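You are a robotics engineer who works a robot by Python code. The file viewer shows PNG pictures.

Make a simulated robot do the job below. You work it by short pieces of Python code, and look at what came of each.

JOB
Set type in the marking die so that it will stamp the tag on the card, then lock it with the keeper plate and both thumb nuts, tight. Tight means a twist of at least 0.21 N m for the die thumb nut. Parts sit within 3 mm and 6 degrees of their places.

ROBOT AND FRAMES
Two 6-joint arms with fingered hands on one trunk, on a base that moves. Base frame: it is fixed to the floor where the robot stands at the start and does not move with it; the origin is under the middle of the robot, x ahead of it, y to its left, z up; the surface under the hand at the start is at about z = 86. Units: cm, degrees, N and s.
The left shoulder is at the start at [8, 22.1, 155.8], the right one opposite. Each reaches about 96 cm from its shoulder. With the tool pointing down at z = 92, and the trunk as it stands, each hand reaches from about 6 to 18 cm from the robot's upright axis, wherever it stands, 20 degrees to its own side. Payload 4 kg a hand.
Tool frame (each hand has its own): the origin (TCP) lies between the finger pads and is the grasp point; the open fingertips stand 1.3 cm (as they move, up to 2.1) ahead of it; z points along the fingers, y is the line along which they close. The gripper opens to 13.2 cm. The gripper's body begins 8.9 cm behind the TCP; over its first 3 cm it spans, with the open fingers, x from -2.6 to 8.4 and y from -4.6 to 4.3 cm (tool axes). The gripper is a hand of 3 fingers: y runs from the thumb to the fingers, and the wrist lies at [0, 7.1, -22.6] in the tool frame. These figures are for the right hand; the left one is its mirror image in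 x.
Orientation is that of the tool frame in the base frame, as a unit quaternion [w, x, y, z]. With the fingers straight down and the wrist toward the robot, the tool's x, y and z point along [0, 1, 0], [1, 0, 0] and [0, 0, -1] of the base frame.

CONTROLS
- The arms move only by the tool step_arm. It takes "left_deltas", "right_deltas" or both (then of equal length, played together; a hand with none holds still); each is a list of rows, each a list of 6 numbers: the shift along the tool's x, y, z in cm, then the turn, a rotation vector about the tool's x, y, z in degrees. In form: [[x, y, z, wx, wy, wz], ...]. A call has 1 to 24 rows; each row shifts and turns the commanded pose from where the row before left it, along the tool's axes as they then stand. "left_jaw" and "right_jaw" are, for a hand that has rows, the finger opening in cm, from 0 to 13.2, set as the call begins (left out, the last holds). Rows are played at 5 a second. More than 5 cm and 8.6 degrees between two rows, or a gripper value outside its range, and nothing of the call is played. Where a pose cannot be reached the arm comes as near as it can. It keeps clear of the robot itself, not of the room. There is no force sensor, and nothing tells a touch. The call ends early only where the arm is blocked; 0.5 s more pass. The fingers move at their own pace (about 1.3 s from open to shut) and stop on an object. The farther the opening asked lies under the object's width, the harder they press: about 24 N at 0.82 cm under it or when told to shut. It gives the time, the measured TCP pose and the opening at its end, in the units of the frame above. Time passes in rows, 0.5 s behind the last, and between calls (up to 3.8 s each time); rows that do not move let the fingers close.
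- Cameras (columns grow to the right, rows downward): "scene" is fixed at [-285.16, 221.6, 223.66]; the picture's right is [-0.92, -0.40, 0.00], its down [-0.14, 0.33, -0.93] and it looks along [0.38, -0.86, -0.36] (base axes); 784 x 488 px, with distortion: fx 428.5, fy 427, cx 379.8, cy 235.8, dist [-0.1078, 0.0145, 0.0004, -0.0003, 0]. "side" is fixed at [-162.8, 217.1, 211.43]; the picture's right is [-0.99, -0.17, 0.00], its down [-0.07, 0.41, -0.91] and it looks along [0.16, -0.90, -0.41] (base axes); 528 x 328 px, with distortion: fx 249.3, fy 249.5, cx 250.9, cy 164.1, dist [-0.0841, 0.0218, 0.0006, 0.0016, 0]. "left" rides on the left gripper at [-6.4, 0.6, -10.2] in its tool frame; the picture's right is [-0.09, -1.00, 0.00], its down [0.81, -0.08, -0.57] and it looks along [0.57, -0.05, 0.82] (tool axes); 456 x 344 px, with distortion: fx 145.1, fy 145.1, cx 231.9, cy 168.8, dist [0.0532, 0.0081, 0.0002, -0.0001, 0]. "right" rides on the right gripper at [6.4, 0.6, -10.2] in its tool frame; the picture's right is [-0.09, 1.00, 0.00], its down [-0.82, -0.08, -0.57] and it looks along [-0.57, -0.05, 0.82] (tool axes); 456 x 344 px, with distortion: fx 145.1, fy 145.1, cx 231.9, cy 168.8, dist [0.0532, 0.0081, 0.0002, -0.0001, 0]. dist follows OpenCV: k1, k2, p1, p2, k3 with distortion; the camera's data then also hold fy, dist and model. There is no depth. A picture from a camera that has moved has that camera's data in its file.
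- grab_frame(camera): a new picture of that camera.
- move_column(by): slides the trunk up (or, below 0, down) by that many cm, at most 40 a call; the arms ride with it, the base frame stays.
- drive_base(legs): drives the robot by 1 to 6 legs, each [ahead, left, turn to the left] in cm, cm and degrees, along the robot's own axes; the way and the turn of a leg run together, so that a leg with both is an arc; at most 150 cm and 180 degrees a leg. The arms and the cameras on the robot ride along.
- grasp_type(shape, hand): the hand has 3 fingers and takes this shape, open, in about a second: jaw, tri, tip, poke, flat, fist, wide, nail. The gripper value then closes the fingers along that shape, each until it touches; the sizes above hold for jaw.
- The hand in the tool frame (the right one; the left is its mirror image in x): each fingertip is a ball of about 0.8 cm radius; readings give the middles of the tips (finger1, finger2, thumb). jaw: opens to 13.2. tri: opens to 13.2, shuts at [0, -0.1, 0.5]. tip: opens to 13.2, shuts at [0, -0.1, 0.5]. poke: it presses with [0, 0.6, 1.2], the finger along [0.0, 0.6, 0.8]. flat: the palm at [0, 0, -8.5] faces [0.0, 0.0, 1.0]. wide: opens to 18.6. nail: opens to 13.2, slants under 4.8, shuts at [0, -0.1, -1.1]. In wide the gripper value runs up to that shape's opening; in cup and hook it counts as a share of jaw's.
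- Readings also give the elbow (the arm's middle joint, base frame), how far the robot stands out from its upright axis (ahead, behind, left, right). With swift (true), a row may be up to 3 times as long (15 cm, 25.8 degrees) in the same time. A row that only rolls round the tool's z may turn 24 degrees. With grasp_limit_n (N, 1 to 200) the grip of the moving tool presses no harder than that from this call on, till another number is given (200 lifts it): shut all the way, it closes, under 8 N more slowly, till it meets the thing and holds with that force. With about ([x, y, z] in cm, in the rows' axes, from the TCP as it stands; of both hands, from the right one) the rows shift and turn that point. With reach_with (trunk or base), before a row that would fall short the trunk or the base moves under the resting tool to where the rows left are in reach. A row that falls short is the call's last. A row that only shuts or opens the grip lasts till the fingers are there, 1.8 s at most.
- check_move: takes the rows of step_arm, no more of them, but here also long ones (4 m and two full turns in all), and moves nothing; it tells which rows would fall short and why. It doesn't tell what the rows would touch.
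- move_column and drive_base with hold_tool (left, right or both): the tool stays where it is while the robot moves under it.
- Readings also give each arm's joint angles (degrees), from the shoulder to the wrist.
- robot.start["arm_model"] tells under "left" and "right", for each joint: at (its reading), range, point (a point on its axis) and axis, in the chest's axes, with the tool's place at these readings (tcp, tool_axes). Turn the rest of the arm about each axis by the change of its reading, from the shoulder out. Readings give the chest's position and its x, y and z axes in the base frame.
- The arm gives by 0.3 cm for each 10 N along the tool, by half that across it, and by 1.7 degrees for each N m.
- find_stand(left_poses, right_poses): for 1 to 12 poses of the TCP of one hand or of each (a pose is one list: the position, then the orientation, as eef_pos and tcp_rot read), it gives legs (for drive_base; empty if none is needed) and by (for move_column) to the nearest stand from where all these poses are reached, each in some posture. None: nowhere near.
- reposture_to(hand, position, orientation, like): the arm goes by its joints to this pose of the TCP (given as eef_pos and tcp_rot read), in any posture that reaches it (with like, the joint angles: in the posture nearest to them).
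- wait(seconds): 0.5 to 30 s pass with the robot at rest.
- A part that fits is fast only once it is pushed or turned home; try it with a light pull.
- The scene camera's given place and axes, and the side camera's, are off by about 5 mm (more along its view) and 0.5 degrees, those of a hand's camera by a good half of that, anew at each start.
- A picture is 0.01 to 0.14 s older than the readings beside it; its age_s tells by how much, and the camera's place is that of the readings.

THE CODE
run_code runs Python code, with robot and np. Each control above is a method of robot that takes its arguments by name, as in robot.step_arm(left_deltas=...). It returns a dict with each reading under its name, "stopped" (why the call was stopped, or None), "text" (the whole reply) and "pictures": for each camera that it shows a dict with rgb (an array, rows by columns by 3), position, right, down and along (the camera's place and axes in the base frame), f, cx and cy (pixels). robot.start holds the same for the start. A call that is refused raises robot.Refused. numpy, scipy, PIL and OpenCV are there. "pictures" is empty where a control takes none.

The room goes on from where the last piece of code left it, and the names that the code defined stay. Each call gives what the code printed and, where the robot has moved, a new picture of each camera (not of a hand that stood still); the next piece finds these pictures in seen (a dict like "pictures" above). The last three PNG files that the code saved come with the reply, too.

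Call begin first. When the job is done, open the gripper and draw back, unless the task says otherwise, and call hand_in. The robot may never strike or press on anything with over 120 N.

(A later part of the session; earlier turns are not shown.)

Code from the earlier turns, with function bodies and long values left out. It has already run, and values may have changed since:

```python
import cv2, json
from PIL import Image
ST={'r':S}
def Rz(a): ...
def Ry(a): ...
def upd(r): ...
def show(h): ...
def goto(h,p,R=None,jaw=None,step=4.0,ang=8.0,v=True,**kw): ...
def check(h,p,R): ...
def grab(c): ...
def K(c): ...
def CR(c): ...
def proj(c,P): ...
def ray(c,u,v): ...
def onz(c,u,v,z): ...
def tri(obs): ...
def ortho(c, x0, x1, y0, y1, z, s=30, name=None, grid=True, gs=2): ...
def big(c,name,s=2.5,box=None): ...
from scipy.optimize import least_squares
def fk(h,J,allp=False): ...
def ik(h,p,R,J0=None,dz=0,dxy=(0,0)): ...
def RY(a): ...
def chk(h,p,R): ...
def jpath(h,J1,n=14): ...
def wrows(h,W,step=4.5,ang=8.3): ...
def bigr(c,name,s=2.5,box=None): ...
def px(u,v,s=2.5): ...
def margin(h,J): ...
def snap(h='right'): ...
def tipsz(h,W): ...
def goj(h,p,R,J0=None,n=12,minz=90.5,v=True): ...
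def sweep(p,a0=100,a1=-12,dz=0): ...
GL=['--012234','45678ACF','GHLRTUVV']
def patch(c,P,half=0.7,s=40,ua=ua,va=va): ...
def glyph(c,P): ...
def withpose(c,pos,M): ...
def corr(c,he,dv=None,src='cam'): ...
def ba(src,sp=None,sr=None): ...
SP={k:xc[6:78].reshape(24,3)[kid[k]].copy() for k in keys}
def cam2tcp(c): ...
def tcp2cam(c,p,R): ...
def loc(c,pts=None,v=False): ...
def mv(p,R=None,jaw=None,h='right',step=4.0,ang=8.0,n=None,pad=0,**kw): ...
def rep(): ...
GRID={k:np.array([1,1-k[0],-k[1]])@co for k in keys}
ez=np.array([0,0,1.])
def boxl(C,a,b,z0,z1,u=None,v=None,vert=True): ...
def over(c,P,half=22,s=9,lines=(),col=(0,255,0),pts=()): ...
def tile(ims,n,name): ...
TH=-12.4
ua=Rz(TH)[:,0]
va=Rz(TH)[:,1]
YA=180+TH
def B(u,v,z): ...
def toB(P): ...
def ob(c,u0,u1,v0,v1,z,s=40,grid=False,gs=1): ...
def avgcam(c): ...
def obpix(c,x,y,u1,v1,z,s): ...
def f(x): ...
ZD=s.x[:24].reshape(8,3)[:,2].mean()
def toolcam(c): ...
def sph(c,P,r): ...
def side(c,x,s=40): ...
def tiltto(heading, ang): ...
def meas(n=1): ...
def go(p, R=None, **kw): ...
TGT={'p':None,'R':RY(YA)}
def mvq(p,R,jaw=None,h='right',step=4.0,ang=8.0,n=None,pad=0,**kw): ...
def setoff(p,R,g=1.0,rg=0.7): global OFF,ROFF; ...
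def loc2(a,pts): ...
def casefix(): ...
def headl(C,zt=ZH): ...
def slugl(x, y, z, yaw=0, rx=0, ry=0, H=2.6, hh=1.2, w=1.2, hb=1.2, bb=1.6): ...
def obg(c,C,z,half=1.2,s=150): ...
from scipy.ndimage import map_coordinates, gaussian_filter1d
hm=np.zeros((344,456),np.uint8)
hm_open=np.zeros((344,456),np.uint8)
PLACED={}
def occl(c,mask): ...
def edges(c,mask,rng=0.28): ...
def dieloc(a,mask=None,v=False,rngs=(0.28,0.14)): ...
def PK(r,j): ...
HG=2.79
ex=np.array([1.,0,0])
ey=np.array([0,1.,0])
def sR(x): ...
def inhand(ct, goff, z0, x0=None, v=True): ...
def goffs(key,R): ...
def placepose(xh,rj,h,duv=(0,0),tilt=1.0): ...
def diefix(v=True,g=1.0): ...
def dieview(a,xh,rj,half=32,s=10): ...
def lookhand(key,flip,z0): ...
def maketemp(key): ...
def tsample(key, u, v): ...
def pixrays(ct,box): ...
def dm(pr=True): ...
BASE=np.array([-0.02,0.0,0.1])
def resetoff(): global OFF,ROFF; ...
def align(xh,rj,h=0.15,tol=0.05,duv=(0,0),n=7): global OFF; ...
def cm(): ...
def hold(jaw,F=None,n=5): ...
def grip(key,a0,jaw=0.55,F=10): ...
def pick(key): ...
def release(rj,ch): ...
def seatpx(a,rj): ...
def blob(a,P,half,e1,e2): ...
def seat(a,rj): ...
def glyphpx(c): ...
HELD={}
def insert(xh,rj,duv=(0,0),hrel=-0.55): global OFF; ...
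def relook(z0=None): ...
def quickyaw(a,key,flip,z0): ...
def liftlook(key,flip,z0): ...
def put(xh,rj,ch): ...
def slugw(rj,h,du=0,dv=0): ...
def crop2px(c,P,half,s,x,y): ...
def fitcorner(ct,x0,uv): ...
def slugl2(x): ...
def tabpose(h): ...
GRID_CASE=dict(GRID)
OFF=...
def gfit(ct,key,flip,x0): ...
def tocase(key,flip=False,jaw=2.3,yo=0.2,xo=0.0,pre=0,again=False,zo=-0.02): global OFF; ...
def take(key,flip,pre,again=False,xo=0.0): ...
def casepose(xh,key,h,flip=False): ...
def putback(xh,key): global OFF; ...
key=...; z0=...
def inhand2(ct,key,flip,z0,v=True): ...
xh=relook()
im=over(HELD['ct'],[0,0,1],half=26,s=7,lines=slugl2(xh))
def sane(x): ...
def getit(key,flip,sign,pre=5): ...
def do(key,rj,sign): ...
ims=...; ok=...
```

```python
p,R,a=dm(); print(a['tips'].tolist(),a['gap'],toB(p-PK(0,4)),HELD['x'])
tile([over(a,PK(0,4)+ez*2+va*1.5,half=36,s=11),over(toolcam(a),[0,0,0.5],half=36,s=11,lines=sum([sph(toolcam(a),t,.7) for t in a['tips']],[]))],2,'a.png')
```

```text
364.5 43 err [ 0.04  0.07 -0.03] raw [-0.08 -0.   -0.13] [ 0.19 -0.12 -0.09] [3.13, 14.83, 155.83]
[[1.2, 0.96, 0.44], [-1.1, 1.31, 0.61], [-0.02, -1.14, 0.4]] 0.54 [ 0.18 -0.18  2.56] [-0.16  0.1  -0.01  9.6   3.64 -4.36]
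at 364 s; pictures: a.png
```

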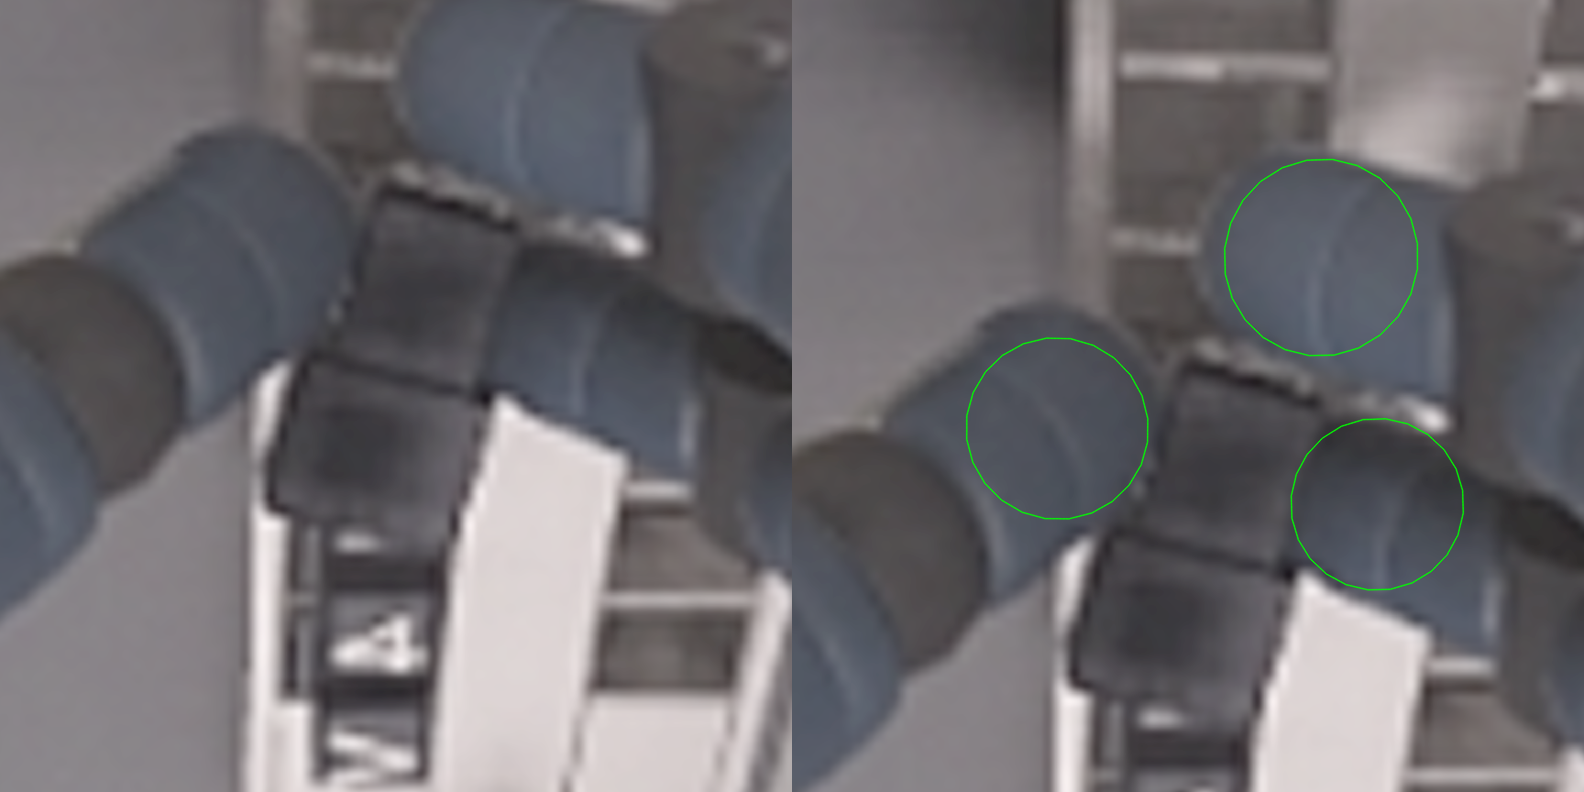

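```python
ims=[]
go(TGT['p']+[0,0,1.2],step=0.4,pad=2); c=snap(); ims.append(over(toolcam(c),[0,0,0.5],half=30,s=8))
go(TGT['p']+[0,0,1.4],step=0.7); resetoff()
go(B(43,15,TGT['p'][2]),step=2); c=snap(); ims.append(over(toolcam(c),[0,0,0.5],half=30,s=8))
go(B(43,15,90.2),step=1,pad=3); c=snap(); ims.append(over(toolcam(c),[0,0,0.5],half=30,s=8)); print(c['tips'],c['gap'])
tile(ims,3,'a.png')
```

```text
[[ 1.19  1.11  0.46]
 [-1.25  1.11  0.4 ]
 [-0.03 -1.11  0.43]] 0.66
at 370 s; pictures: scene, right, side, a.png
```

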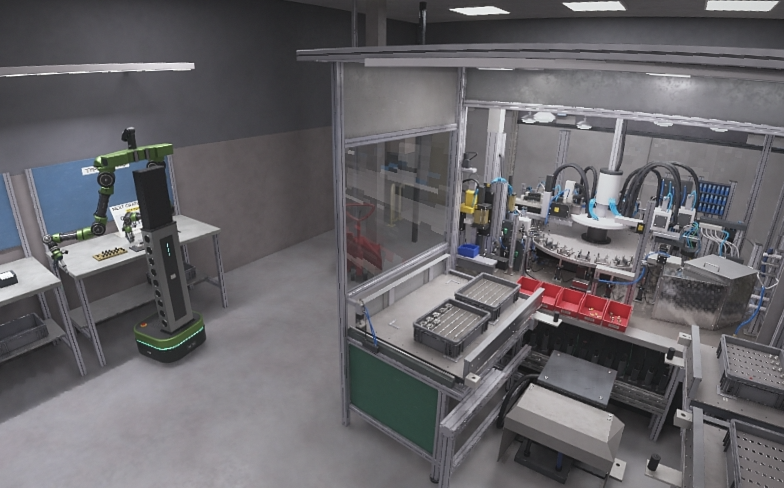

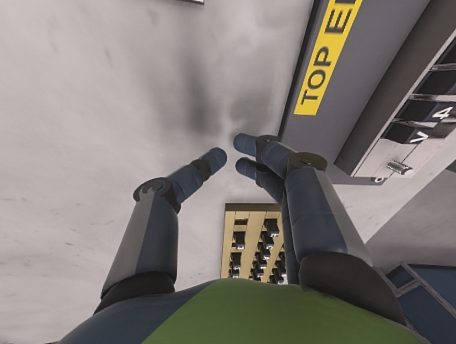

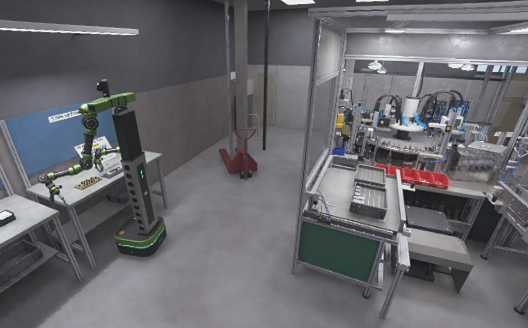

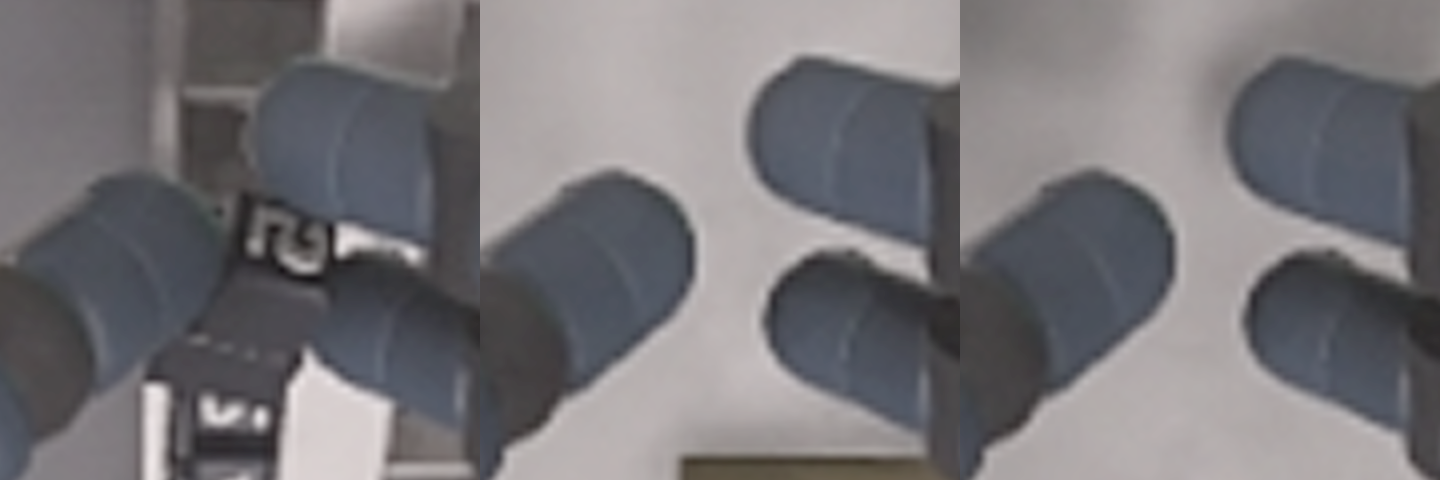

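```python
go(B(43,15,96),jaw=9); go(B(32,10,97),RY(YA),pad=2); p,R,a=meas(); a,E=dieloc(a,hm_open); big(a,'a.png')
Image.fromarray(ob(a,18,46,-8,22,88,s=30,grid=True,gs=2)).save('b.png')
```

```text
at 373 s; pictures: scene, right, side, a.png, b.png
```

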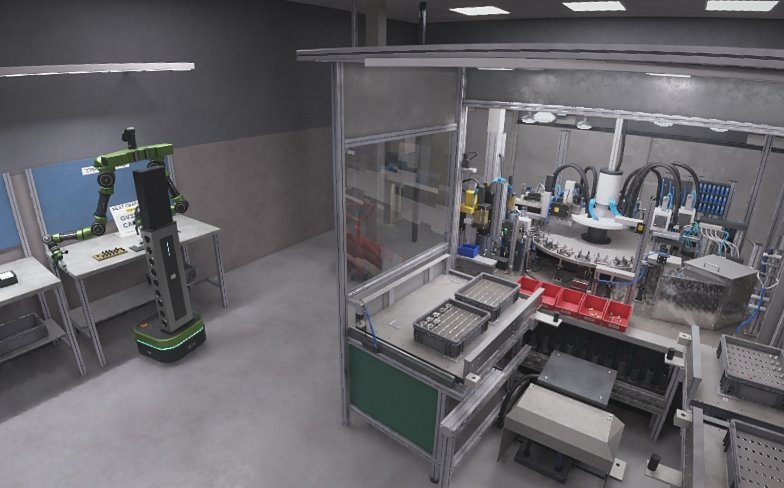

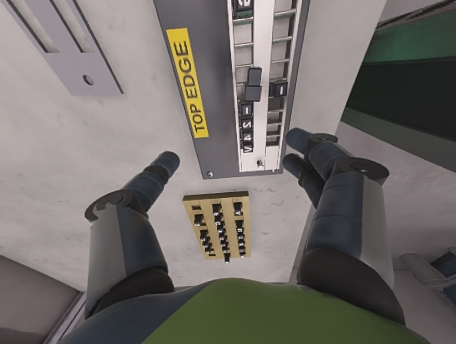

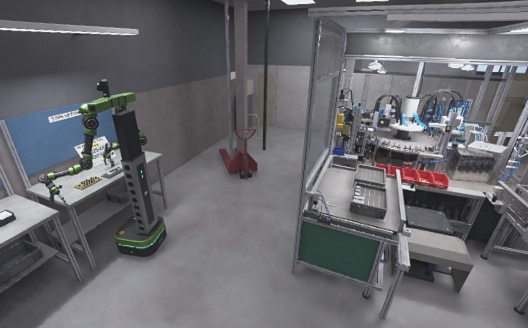

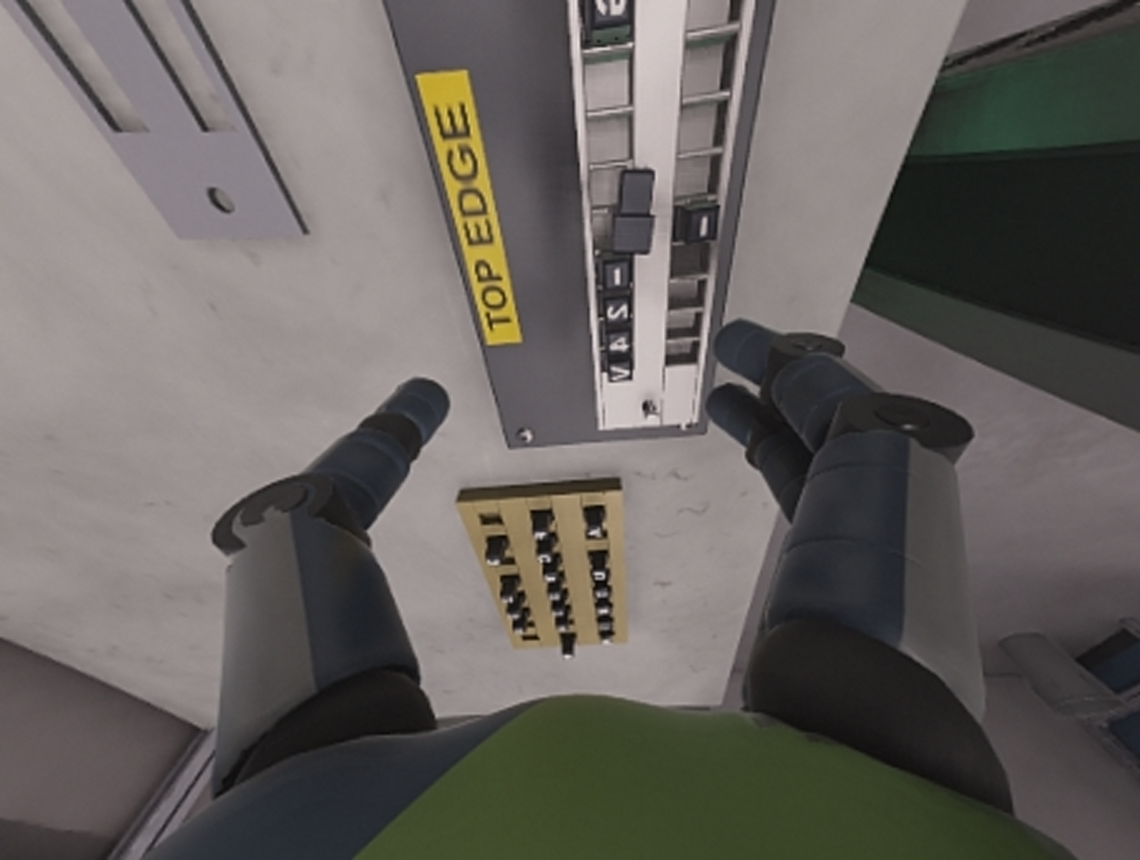

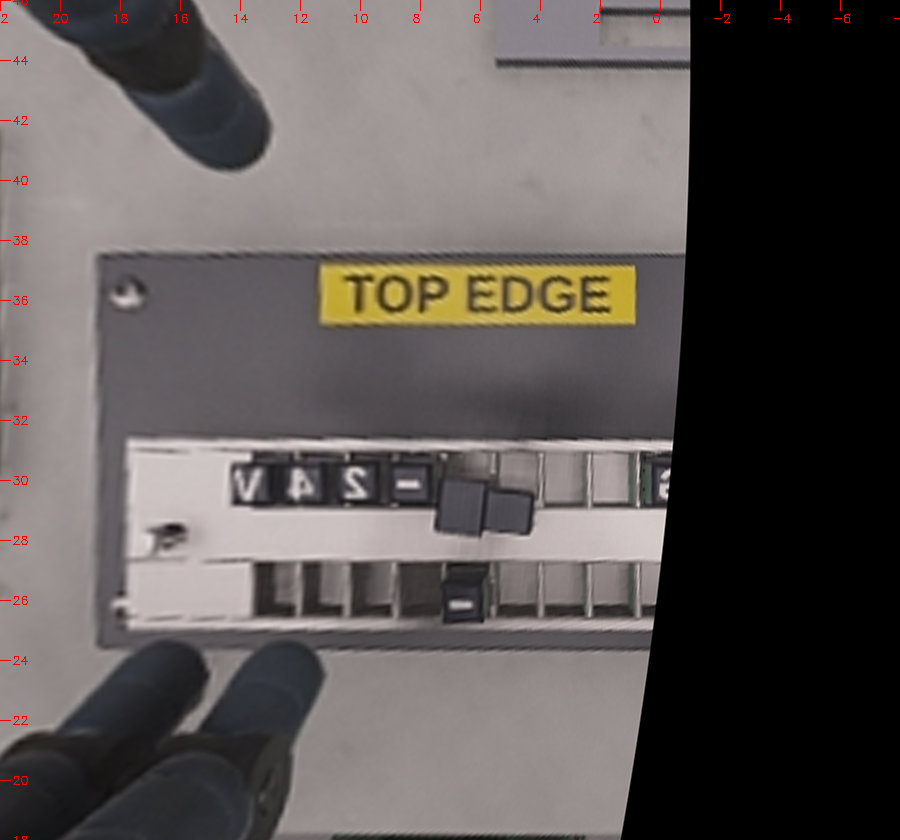

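```python
PLACED_BAK=dict(PLACED); PLACED[(0,4)]='x'; PLACED[(0,5)]='x'
LV=[]
for v_ in (11.5,7):
    go(B(29.8,v_,93.3),RY(YA),jaw=13,pad=2); p,R,a=meas(); a,E=dieloc(a,hm_open,True); LV.append(a)
tile([ob(a,25.5,32,1.5,9,ZD+1.2,s=90,grid=True) for a in LV],2,'a.png')
```

```text
die loc 68 nv 16 [ 0.06 -0.1   0.06 -0.01 -0.    0.02] med 0.019
  die loc 91 nv 22 [-0.03 -0.09  0.07 -0.01  0.01  0.03] med 0.019
at 375 s; pictures: scene, right, side, a.png
```

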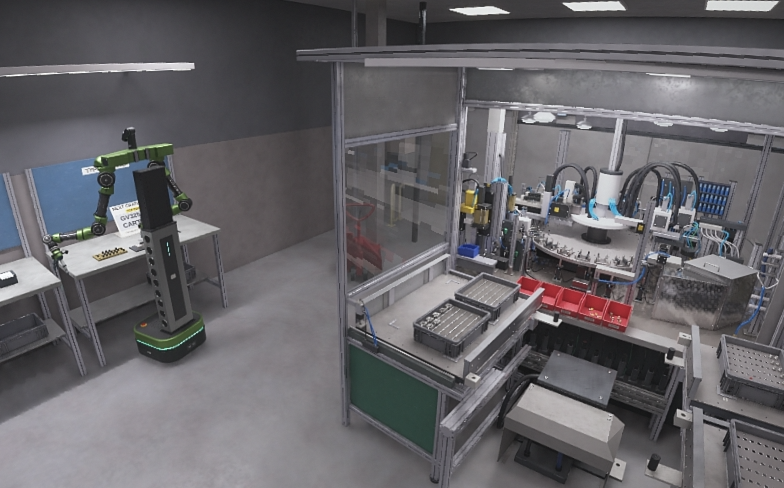

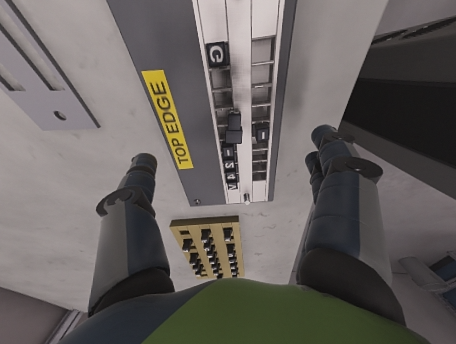

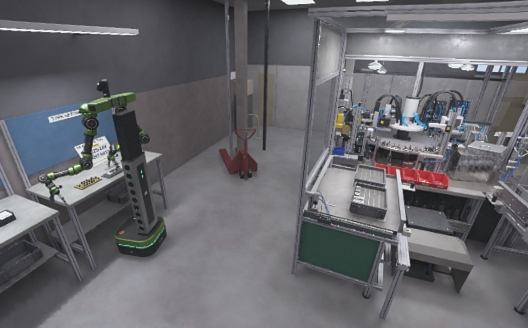

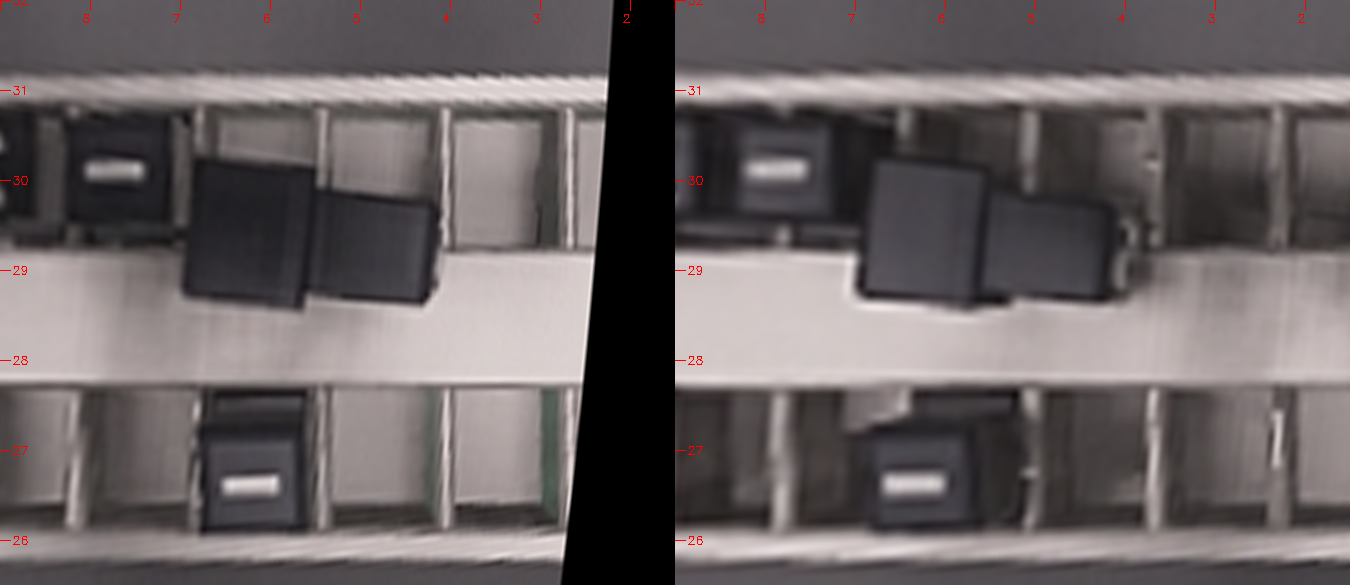

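```python
Rp=RY(YA-6)@Rz(-27.5); PIN=np.array([-0.6,0.05,0.47]); Pp=B(29.25,4.71,ZD+0.82)
def pinpose(dz): return Pp+ez*dz-Rp@PIN,Rp
print(chk('right',*pinpose(0)))
resetoff(); go(*pinpose(3.0),jaw=1.8,pad=4); go(*pinpose(1.7),n=6); p,R,a=dm(); OFF=OFF+0.4*(p-TGT['p'])
for i in range(5):
    go(*pinpose(1.3),n=2,pad=1); p,R,a=dm(); e=toB(p-TGT['p'])
    if np.abs(e).max()<0.07: break
    OFF=OFF+0.6*(p-TGT['p'])
go(*pinpose(0.15),n=3,pad=1); p,R,a=dm(); OFF=OFF+0.5*(p-TGT['p'])
go(*pinpose(0.0),n=1,pad=1); p,R,a=dm(); print(a['tips'])
tile([over(a,Pp,half=36,s=10,pts=[Pp])],1,'a.png')
```

```text
(array([ -18.,  -38.,    0.,  116.,   -9.,  -39., -166.]), 0)
378.7 38 err [-0.05  0.04 -0.11] raw [-0.07  0.03 -0.01] [ 0.17 -0.24 -0.08] [3.13, 14.88, 155.86]
379.3 38 err [-0.08  0.05  0.03] raw [-0.12  0.06  0.09] [ 0.2  -0.31 -0.06] [3.13, 14.88, 155.86]
380.0 38 err [-0.03 -0.02 -0.11] raw [-0.12  0.02 -0.04] [ 0.16 -0.3  -0.07] [3.13, 14.88, 155.86]
380.7 37 err [-0.   -0.09 -0.04] raw [-0.11 -0.07 -0.03] [ 0.14 -0.31 -0.06] [3.12, 14.89, 155.86]
381.5 38 err [ 0.01  0.02 -0.06] raw [-0.1  -0.01 -0.07] [ 0.15 -0.34 -0.07] [3.12, 14.88, 155.86]
382.3 36 err [-0.09  0.04  0.31] raw [-0.2   0.    0.29] [ 0.17 -0.52 -0.17] [2.99, 14.86, 155.86]
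382.9 34 err [-0.03  0.07  0.45] raw [-0.19  0.06  0.59] [ 0.21 -0.7   0.  ] [2.99, 15.06, 155.78]
[[ 1.21  1.77  0.49]
 [-1.19  1.71  0.5 ]
 [-0.01 -1.71  0.44]]
at 383 s; pictures: scene, right, side, a.png
```

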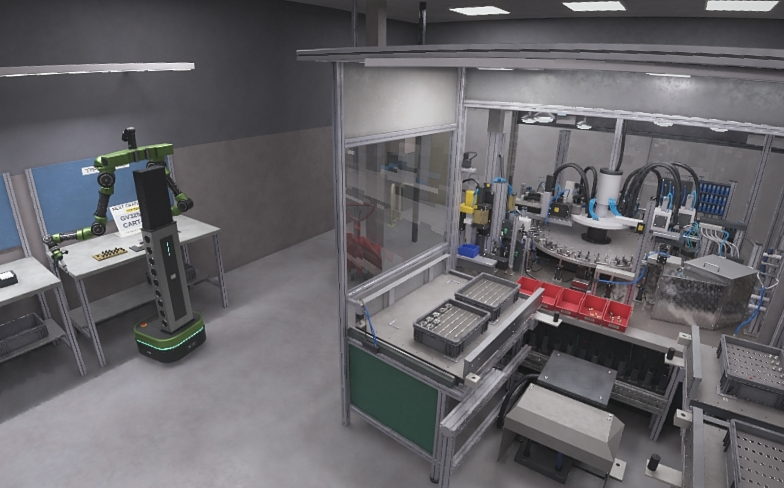

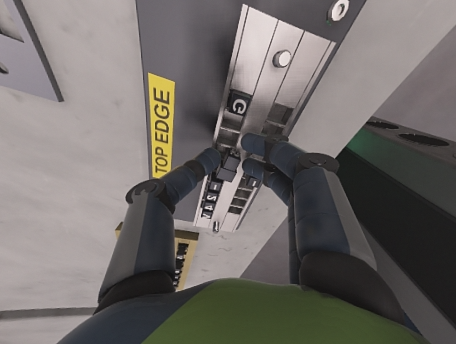

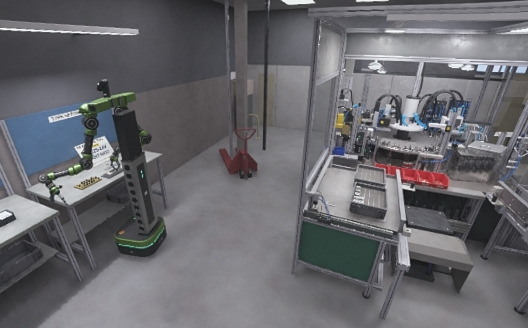

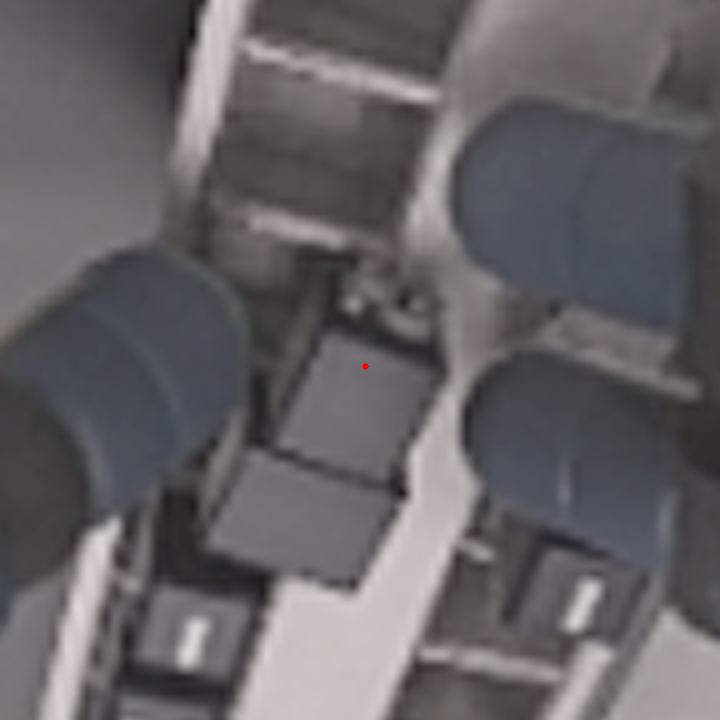

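```python
print(a['tp'],TGT['p'])
OFF=BASE+[-0.08,0,0]
go(*pinpose(0.75),n=2,pad=2); p,R,a=dm(); OFF=OFF+0.6*(p-TGT['p'])
go(*pinpose(0.52),n=2,pad=2); p,R,a=dm()
hold(0,5,n=8); p,R,a1=dm(); print(a1['tips'].tolist(),a1['gap'])
tile([over(a,Pp,half=32,s=10,pts=[Pp]),over(a1,Pp,half=32,s=10,pts=[Pp])],2,'a.png')
```

```text
[29.6  -2.1  91.02] [29.72 -2.27 90.64]
384.0 36 err [-0.04  0.04 -0.17] raw [-0.13  0.02 -0.07] [ 0.02 -0.26 -0.08] [3.09, 14.9, 155.88]
384.8 36 err [-0.08  0.07  0.01] raw [-0.2   0.07  0.01] [ 0.03 -0.21 -0.06] [3.09, 14.9, 155.89]
387.0 35 err [-0.08  0.08 -0.01] raw [-0.2   0.09 -0.01] [ 0.06 -0.21 -0.06] [3.09, 14.9, 155.89]
[[1.24, 0.51, 0.31], [-1.18, 1.12, 0.55], [-0.04, -1.0, 0.39]] 0.46
at 387 s; pictures: scene, right, side, a.png
```

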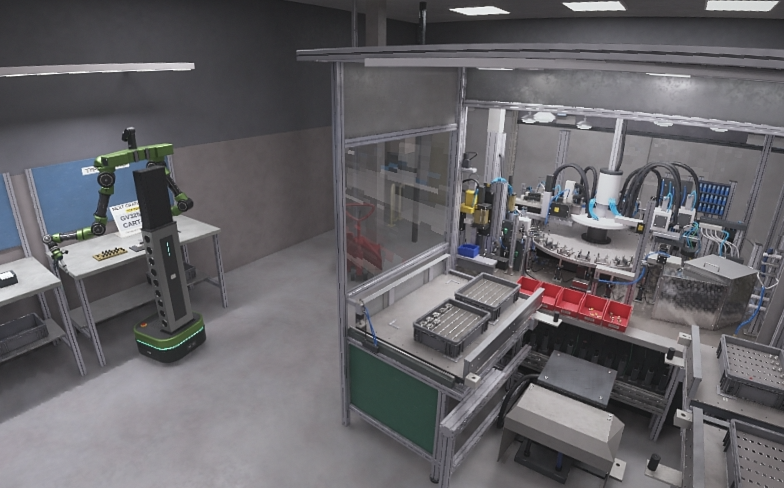

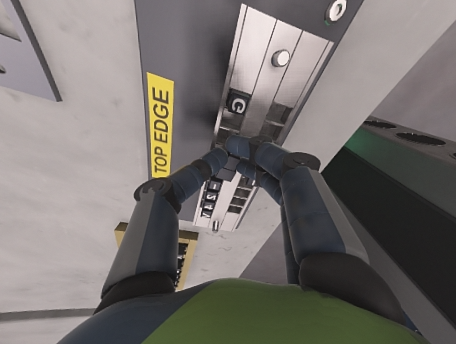

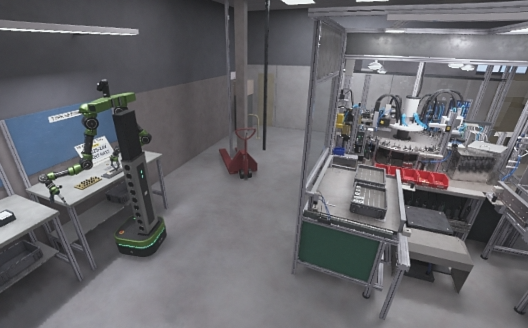

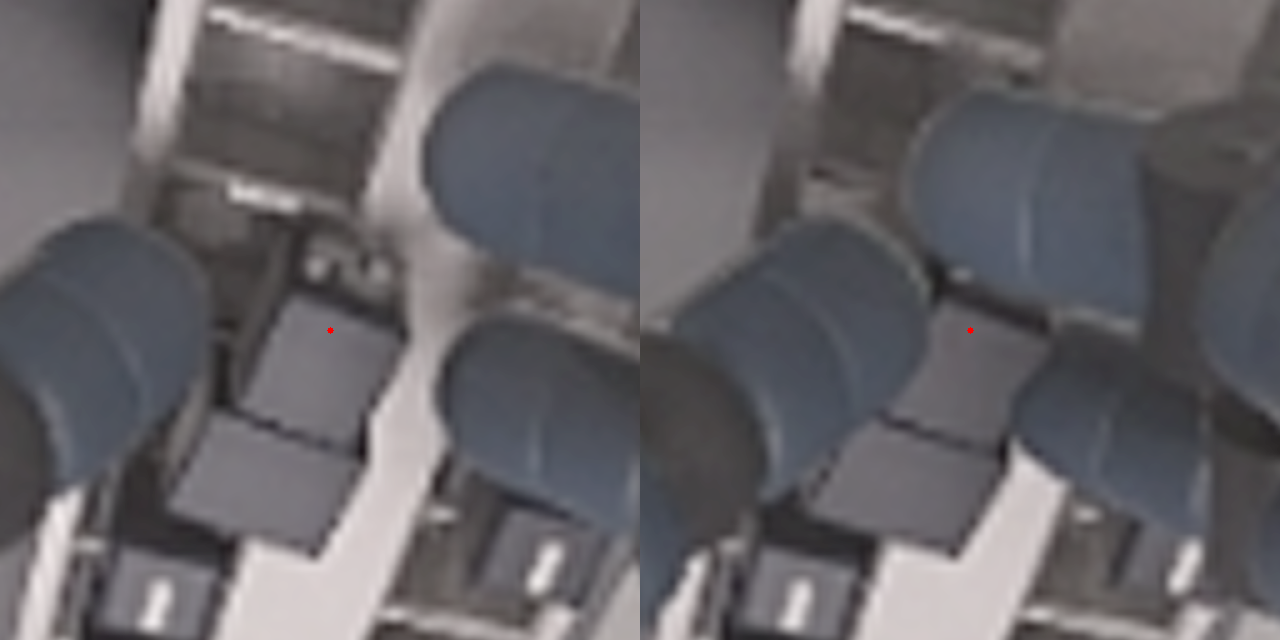

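```python
hold(1.2,n=4); Pp=Pp+B(0.03,-0.17,0)
go(*pinpose(0.5),n=1,pad=1); p,R,a=dm(); OFF=OFF+0.6*(p-TGT['p'])
go(*pinpose(0.25),n=1,pad=2); p,R,a=dm()
go(*pinpose(0.02),n=1,pad=2); p,R,a=dm(); print(a['tips'].tolist())
tile([over(a,Pp,half=32,s=10,pts=[Pp])],1,'a.png')
```

```text
389.2 33 err [ 0.03  0.02 -0.02] raw [-0.09  0.02 -0.02] [ 0.02 -0.24 -0.08] [3.09, 14.91, 155.89]
389.8 33 err [-0.09 -0.    0.21] raw [-0.19  0.01  0.2 ] [ 0.05 -0.27 -0.02] [3.07, 14.99, 155.9]
390.9 33 err [-0.07  0.01  0.37] raw [-0.17  0.03  0.36] [ 0.32 -0.11  0.04] [3.04, 15.0, 155.89]
[[1.2, 0.79, 0.31], [-1.24, 1.38, 0.44], [0.01, -1.29, 0.25]]
at 391 s; pictures: scene, right, side, a.png
```

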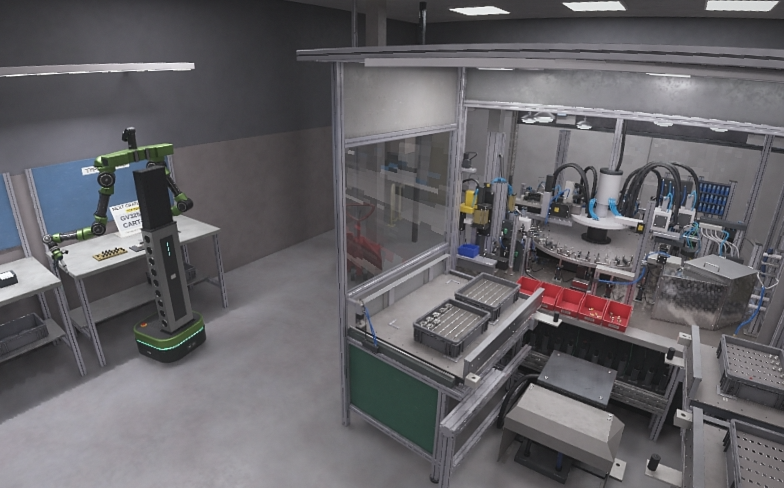

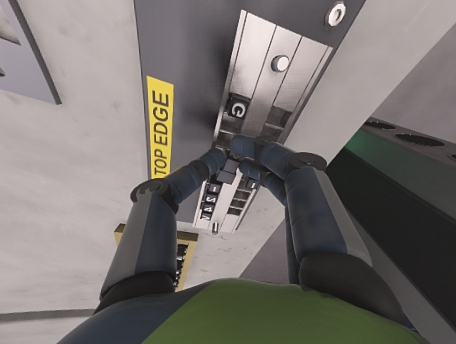

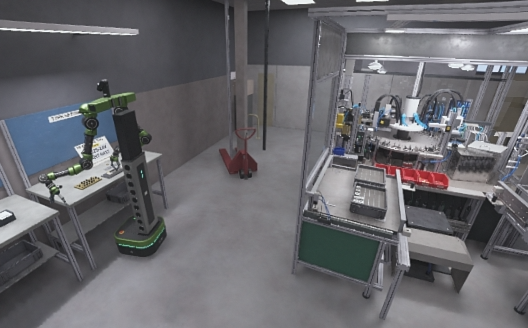

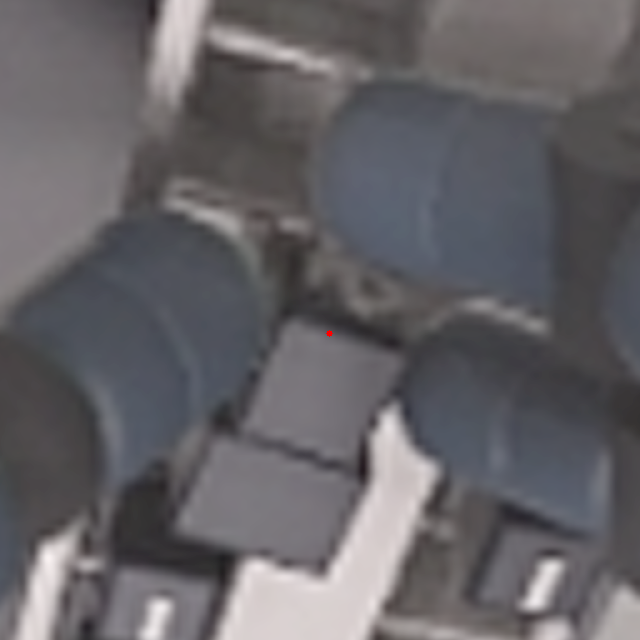

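```python
go(*pinpose(0.8),n=2); hold(2.2,n=4); go(*pinpose(4),step=1.5); resetoff()
go(B(44,14,93),RY(YA),jaw=1.8); go(B(44,14,88.4),n=6,pad=1)
for z in np.arange(88.0,86.7,-0.15):
    go(B(44,14,z),n=1,pad=2); p,R,a=meas(); print(round(z,2),round(p[2],2),a['tips'][:,2],ST['r']['chest position'])
    if p[2]-z>0.33: break
c=a; go(B(44,14,90),n=2)
ct=toolcam(c); T=c['tips'].copy(); T[:,0]=[1.2,-1.2,0]
tile([over(ct,[0,0,0.5],half=32,s=10),over(ct,[0,0,0.5],half=32,s=10,lines=sum([sph(ct,t,.8) for t in T],[]))],2,'a.png')
```

```text
88.0 87.78 [0.51 0.53 0.3 ] [3.27, 14.97, 155.77]
87.85 87.76 [0.51 0.53 0.3 ] [3.27, 14.97, 155.77]
87.7 87.58 [0.51 0.53 0.3 ] [3.27, 14.97, 155.77]
87.55 87.47 [0.51 0.53 0.3 ] [3.25, 14.97, 155.77]
87.4 87.47 [0.49 0.53 0.3 ] [3.12, 15.08, 155.77]
87.25 87.45 [0.53 0.53 0.36] [3.1, 15.03, 155.91]
87.1 87.45 [0.53 0.53 0.37] [3.05, 15.02, 155.91]
at 404 s; pictures: scene, right, side, a.png
```

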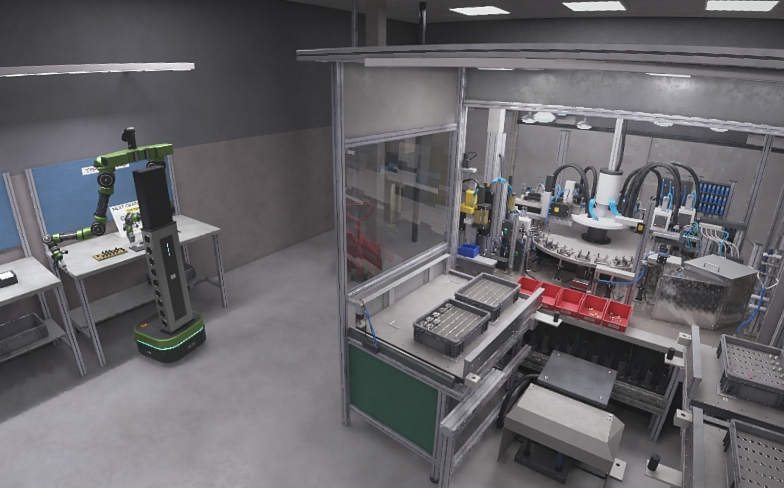

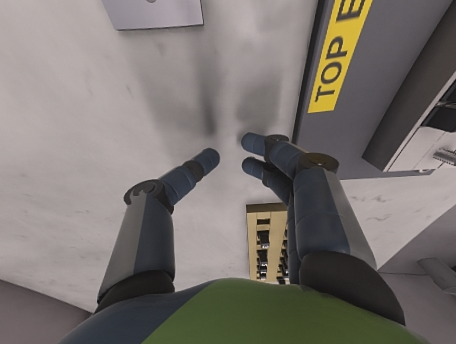

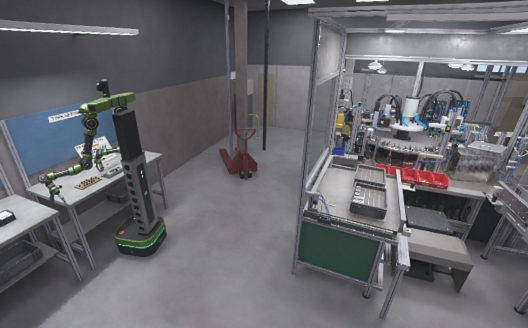

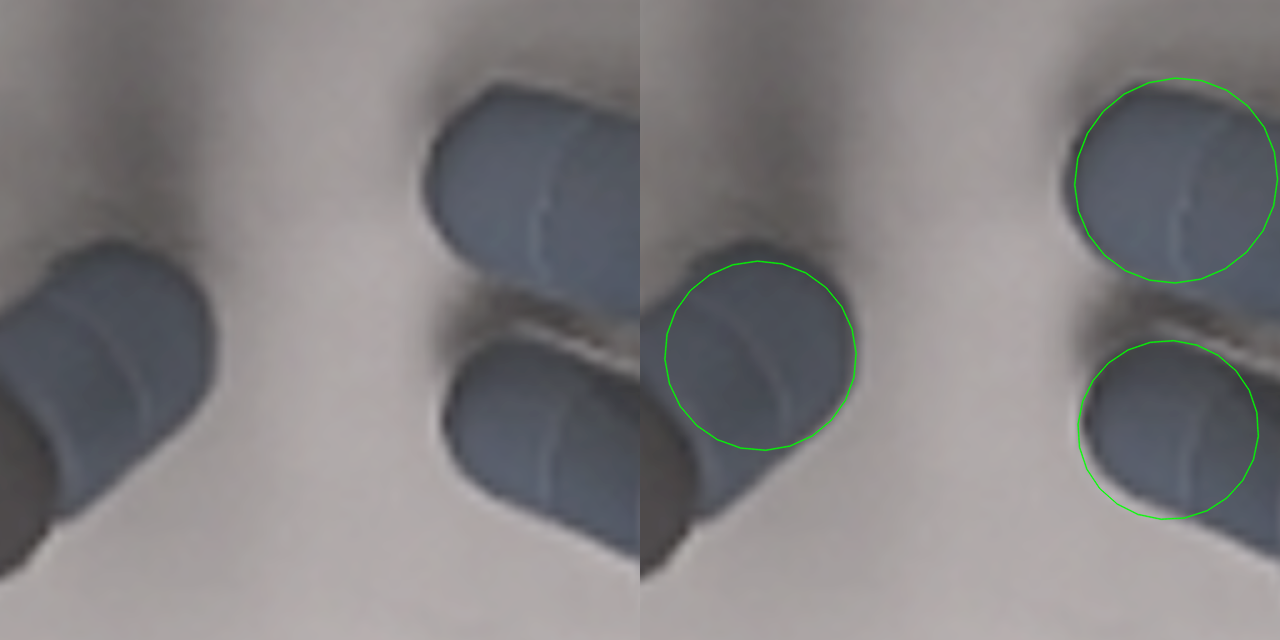

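```python
go(B(44,14,91)); upd(robot.grasp_type(shape='nail',hand='right')); hold(2.0,n=8)
go(B(44,14,87.6),n=5,pad=1)
for z in np.arange(87.0,85.2,-0.15):
    go(B(44,14,z),n=1,pad=2); p,R,a=meas(); print(round(z,2),round(p[2],2),a['tips'].ravel(),ST['r']['chest position'])
    if p[2]-z>0.25: break
c=a; go(B(44,14,89),n=2)
ct=toolcam(c); T=c['tips'].copy(); T[:,0]=[1.2,-1.2,0]
tile([over(ct,[0,0,-1],half=64,s=6),over(ct,[0,0,-1],half=64,s=6,lines=sum([sph(ct,t,.8) for t in T],[]))],2,'a.png')
```

```text
87.0 86.83 [ 1.22  1.78 -1.02 -1.2   1.77 -1.06 -0.05 -1.82 -1.18] [3.27, 14.96, 155.85]
86.85 86.57 [ 1.22  1.78 -1.02 -1.2   1.77 -1.06 -0.05 -1.82 -1.18] [3.27, 14.97, 155.85]
86.7 86.48 [ 1.22  1.78 -1.02 -1.2   1.77 -1.06 -0.05 -1.82 -1.18] [3.27, 14.97, 155.85]
86.55 86.44 [ 1.22  1.78 -1.02 -1.2   1.77 -1.06 -0.05 -1.82 -1.18] [3.27, 14.97, 155.85]
86.4 86.29 [ 1.22  1.78 -1.02 -1.2   1.77 -1.06 -0.05 -1.82 -1.18] [3.27, 14.96, 155.85]
86.25 86.2 [ 1.22  1.78 -1.02 -1.2   1.77 -1.06 -0.05 -1.82 -1.18] [3.27, 14.96, 155.85]
86.1 85.94 [ 1.22  1.78 -1.02 -1.2   1.77 -1.06 -0.05 -1.82 -1.18] [3.27, 14.96, 155.85]
85.95 85.9 [ 1.22  1.78 -1.02 -1.2   1.77 -1.06 -0.05 -1.82 -1.18] [3.25, 14.96, 155.86]
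85.8 85.79 [ 1.22  1.78 -1.02 -1.2   1.77 -1.06 -0.05 -1.82 -1.18] [3.25, 14.96, 155.86]
85.65 85.68 [ 1.22  1.78 -1.02 -1.2   1.77 -1.06 -0.03 -1.9  -1.34] [3.12, 14.94, 155.78]
85.5 85.76 [ 1.22  1.78 -1.02 -1.2   1.77 -1.06  0.03 -1.81 -1.18] [3.09, 14.95, 155.78]
at 420 s; pictures: scene, right, side, a.png
```

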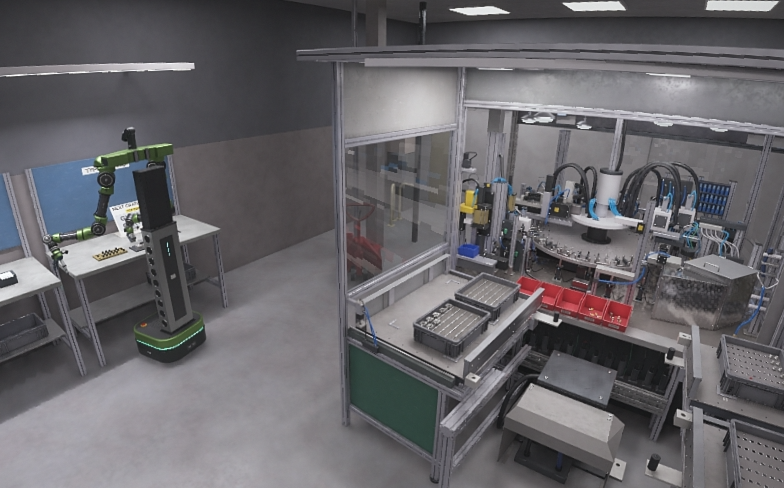

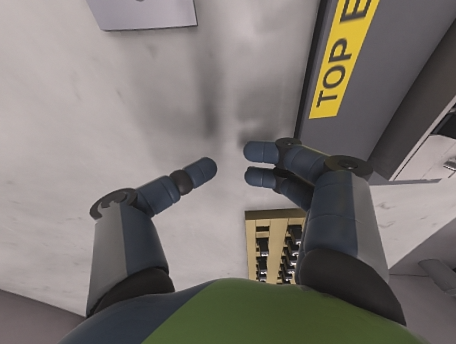

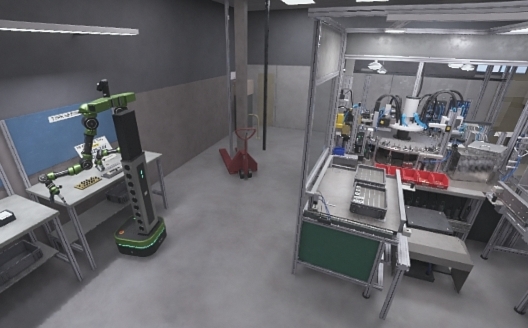

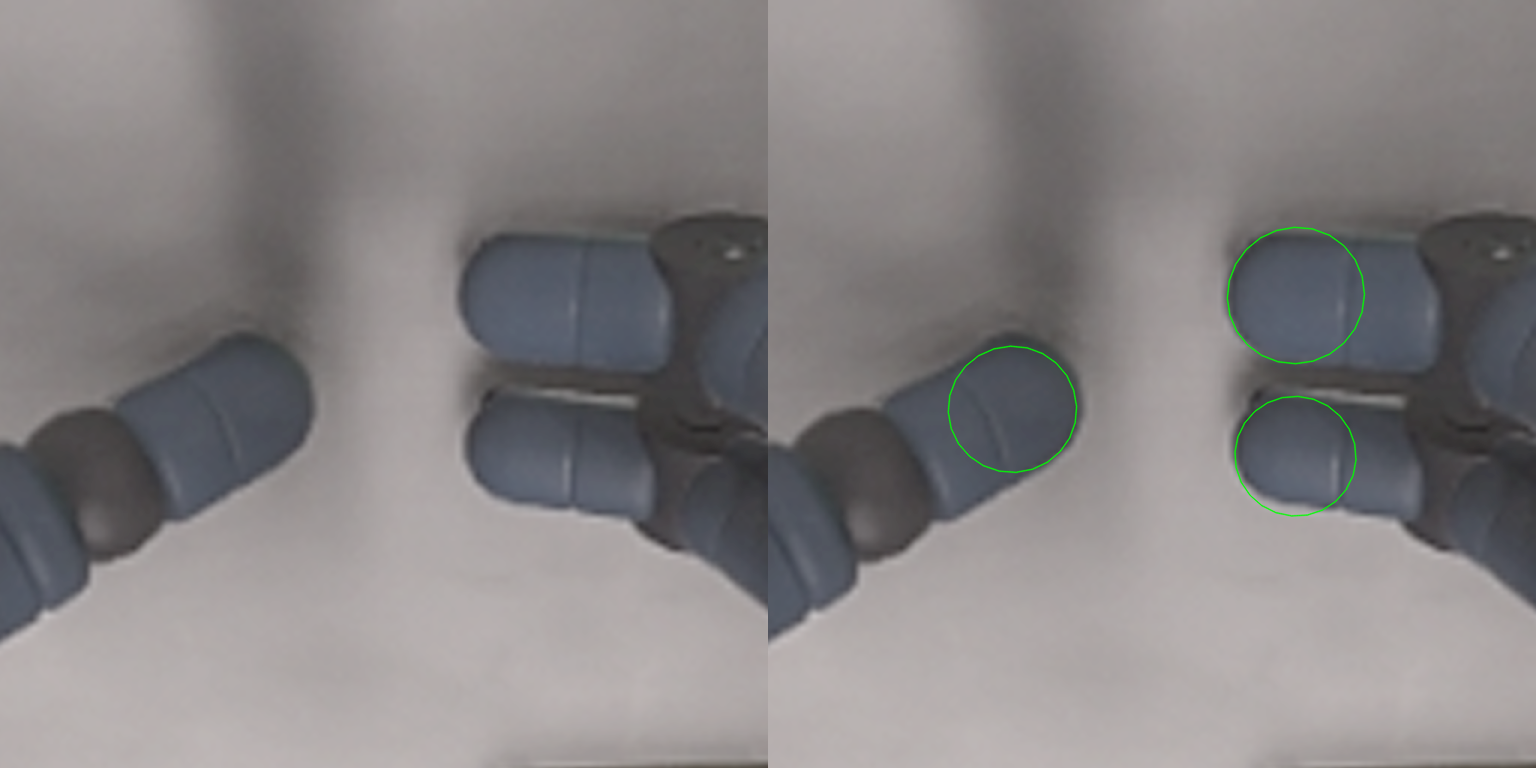

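```python
PIN=np.array([-0.6,0.05,-1.1]); Pp=B(29.25,4.55,89.33+1.1)
resetoff(); go(B(44,14,93)); go(*pinpose(3.6),jaw=1.7,pad=2); go(*pinpose(2.0),n=6)
hm_tip=hm.copy(); hm=np.zeros((344,456),np.uint8)
cv2.fillPoly(hm,[np.array([[190,148],[240,135],[296,132],[345,150],[378,160],[456,300],[456,344],[0,344],[0,300],[85,200],[130,178]])],1); hm_nail=hm.copy()
p,R,a=dm(); OFF=OFF+0.4*(p-TGT['p'])
for i in range(5):
    go(*pinpose(1.7),n=2,pad=1); p,R,a=dm(); e=toB(p-TGT['p'])
    if np.abs(e).max()<0.07: break
    OFF=OFF+0.6*(p-TGT['p'])
im0=over(a,Pp,half=32,s=10,pts=[Pp])
for dz in (0.9,0.4,0.0):
    go(*pinpose(dz),n=2,pad=1); p,R,a=dm()
    if p[2]-TGT['p'][2]>0.22: break
print(a['tips'].tolist())
tile([im0,over(a,Pp,half=32,s=10,pts=[Pp])],2,'a.png')
```

```text
424.1 38 err [-0.13 -0.06 -0.15] raw [-0.14 -0.07 -0.05] [-0.   -0.25  0.02] [3.09, 14.92, 155.77]
424.7 39 err [-0.07  0.05 -0.1 ] raw [-0.14  0.02 -0.06] [ 0.05 -0.27  0.03] [3.09, 14.92, 155.77]
425.5 37 err [-0.07 -0.11 -0.05] raw [-0.18 -0.11 -0.07] [ 0.02 -0.29  0.  ] [3.08, 14.92, 155.77]
426.2 37 err [ 0.01  0.03 -0.06] raw [-0.15 -0.04 -0.12] [ 0.   -0.33 -0.01] [3.09, 14.92, 155.77]
426.9 33 err [ 0.02 -0.02  0.01] raw [-0.14 -0.09 -0.04] [ 0.01 -0.29  0.03] [3.09, 14.93, 155.77]
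427.6 30 err [-0.03  0.04 -0.02] raw [-0.19 -0.03 -0.07] [ 0.04 -0.25 -0.01] [3.09, 14.92, 155.77]
428.2 28 err [ 0.03 -0.03  0.13] raw [-0.12 -0.1   0.08] [ 0.01 -0.34  0.06] [3.08, 14.95, 155.78]
[[1.26, 1.56, -0.98], [-1.19, 1.55, -1.13], [0.08, -1.65, -1.26]]
at 428 s; pictures: scene, right, side, a.png
```

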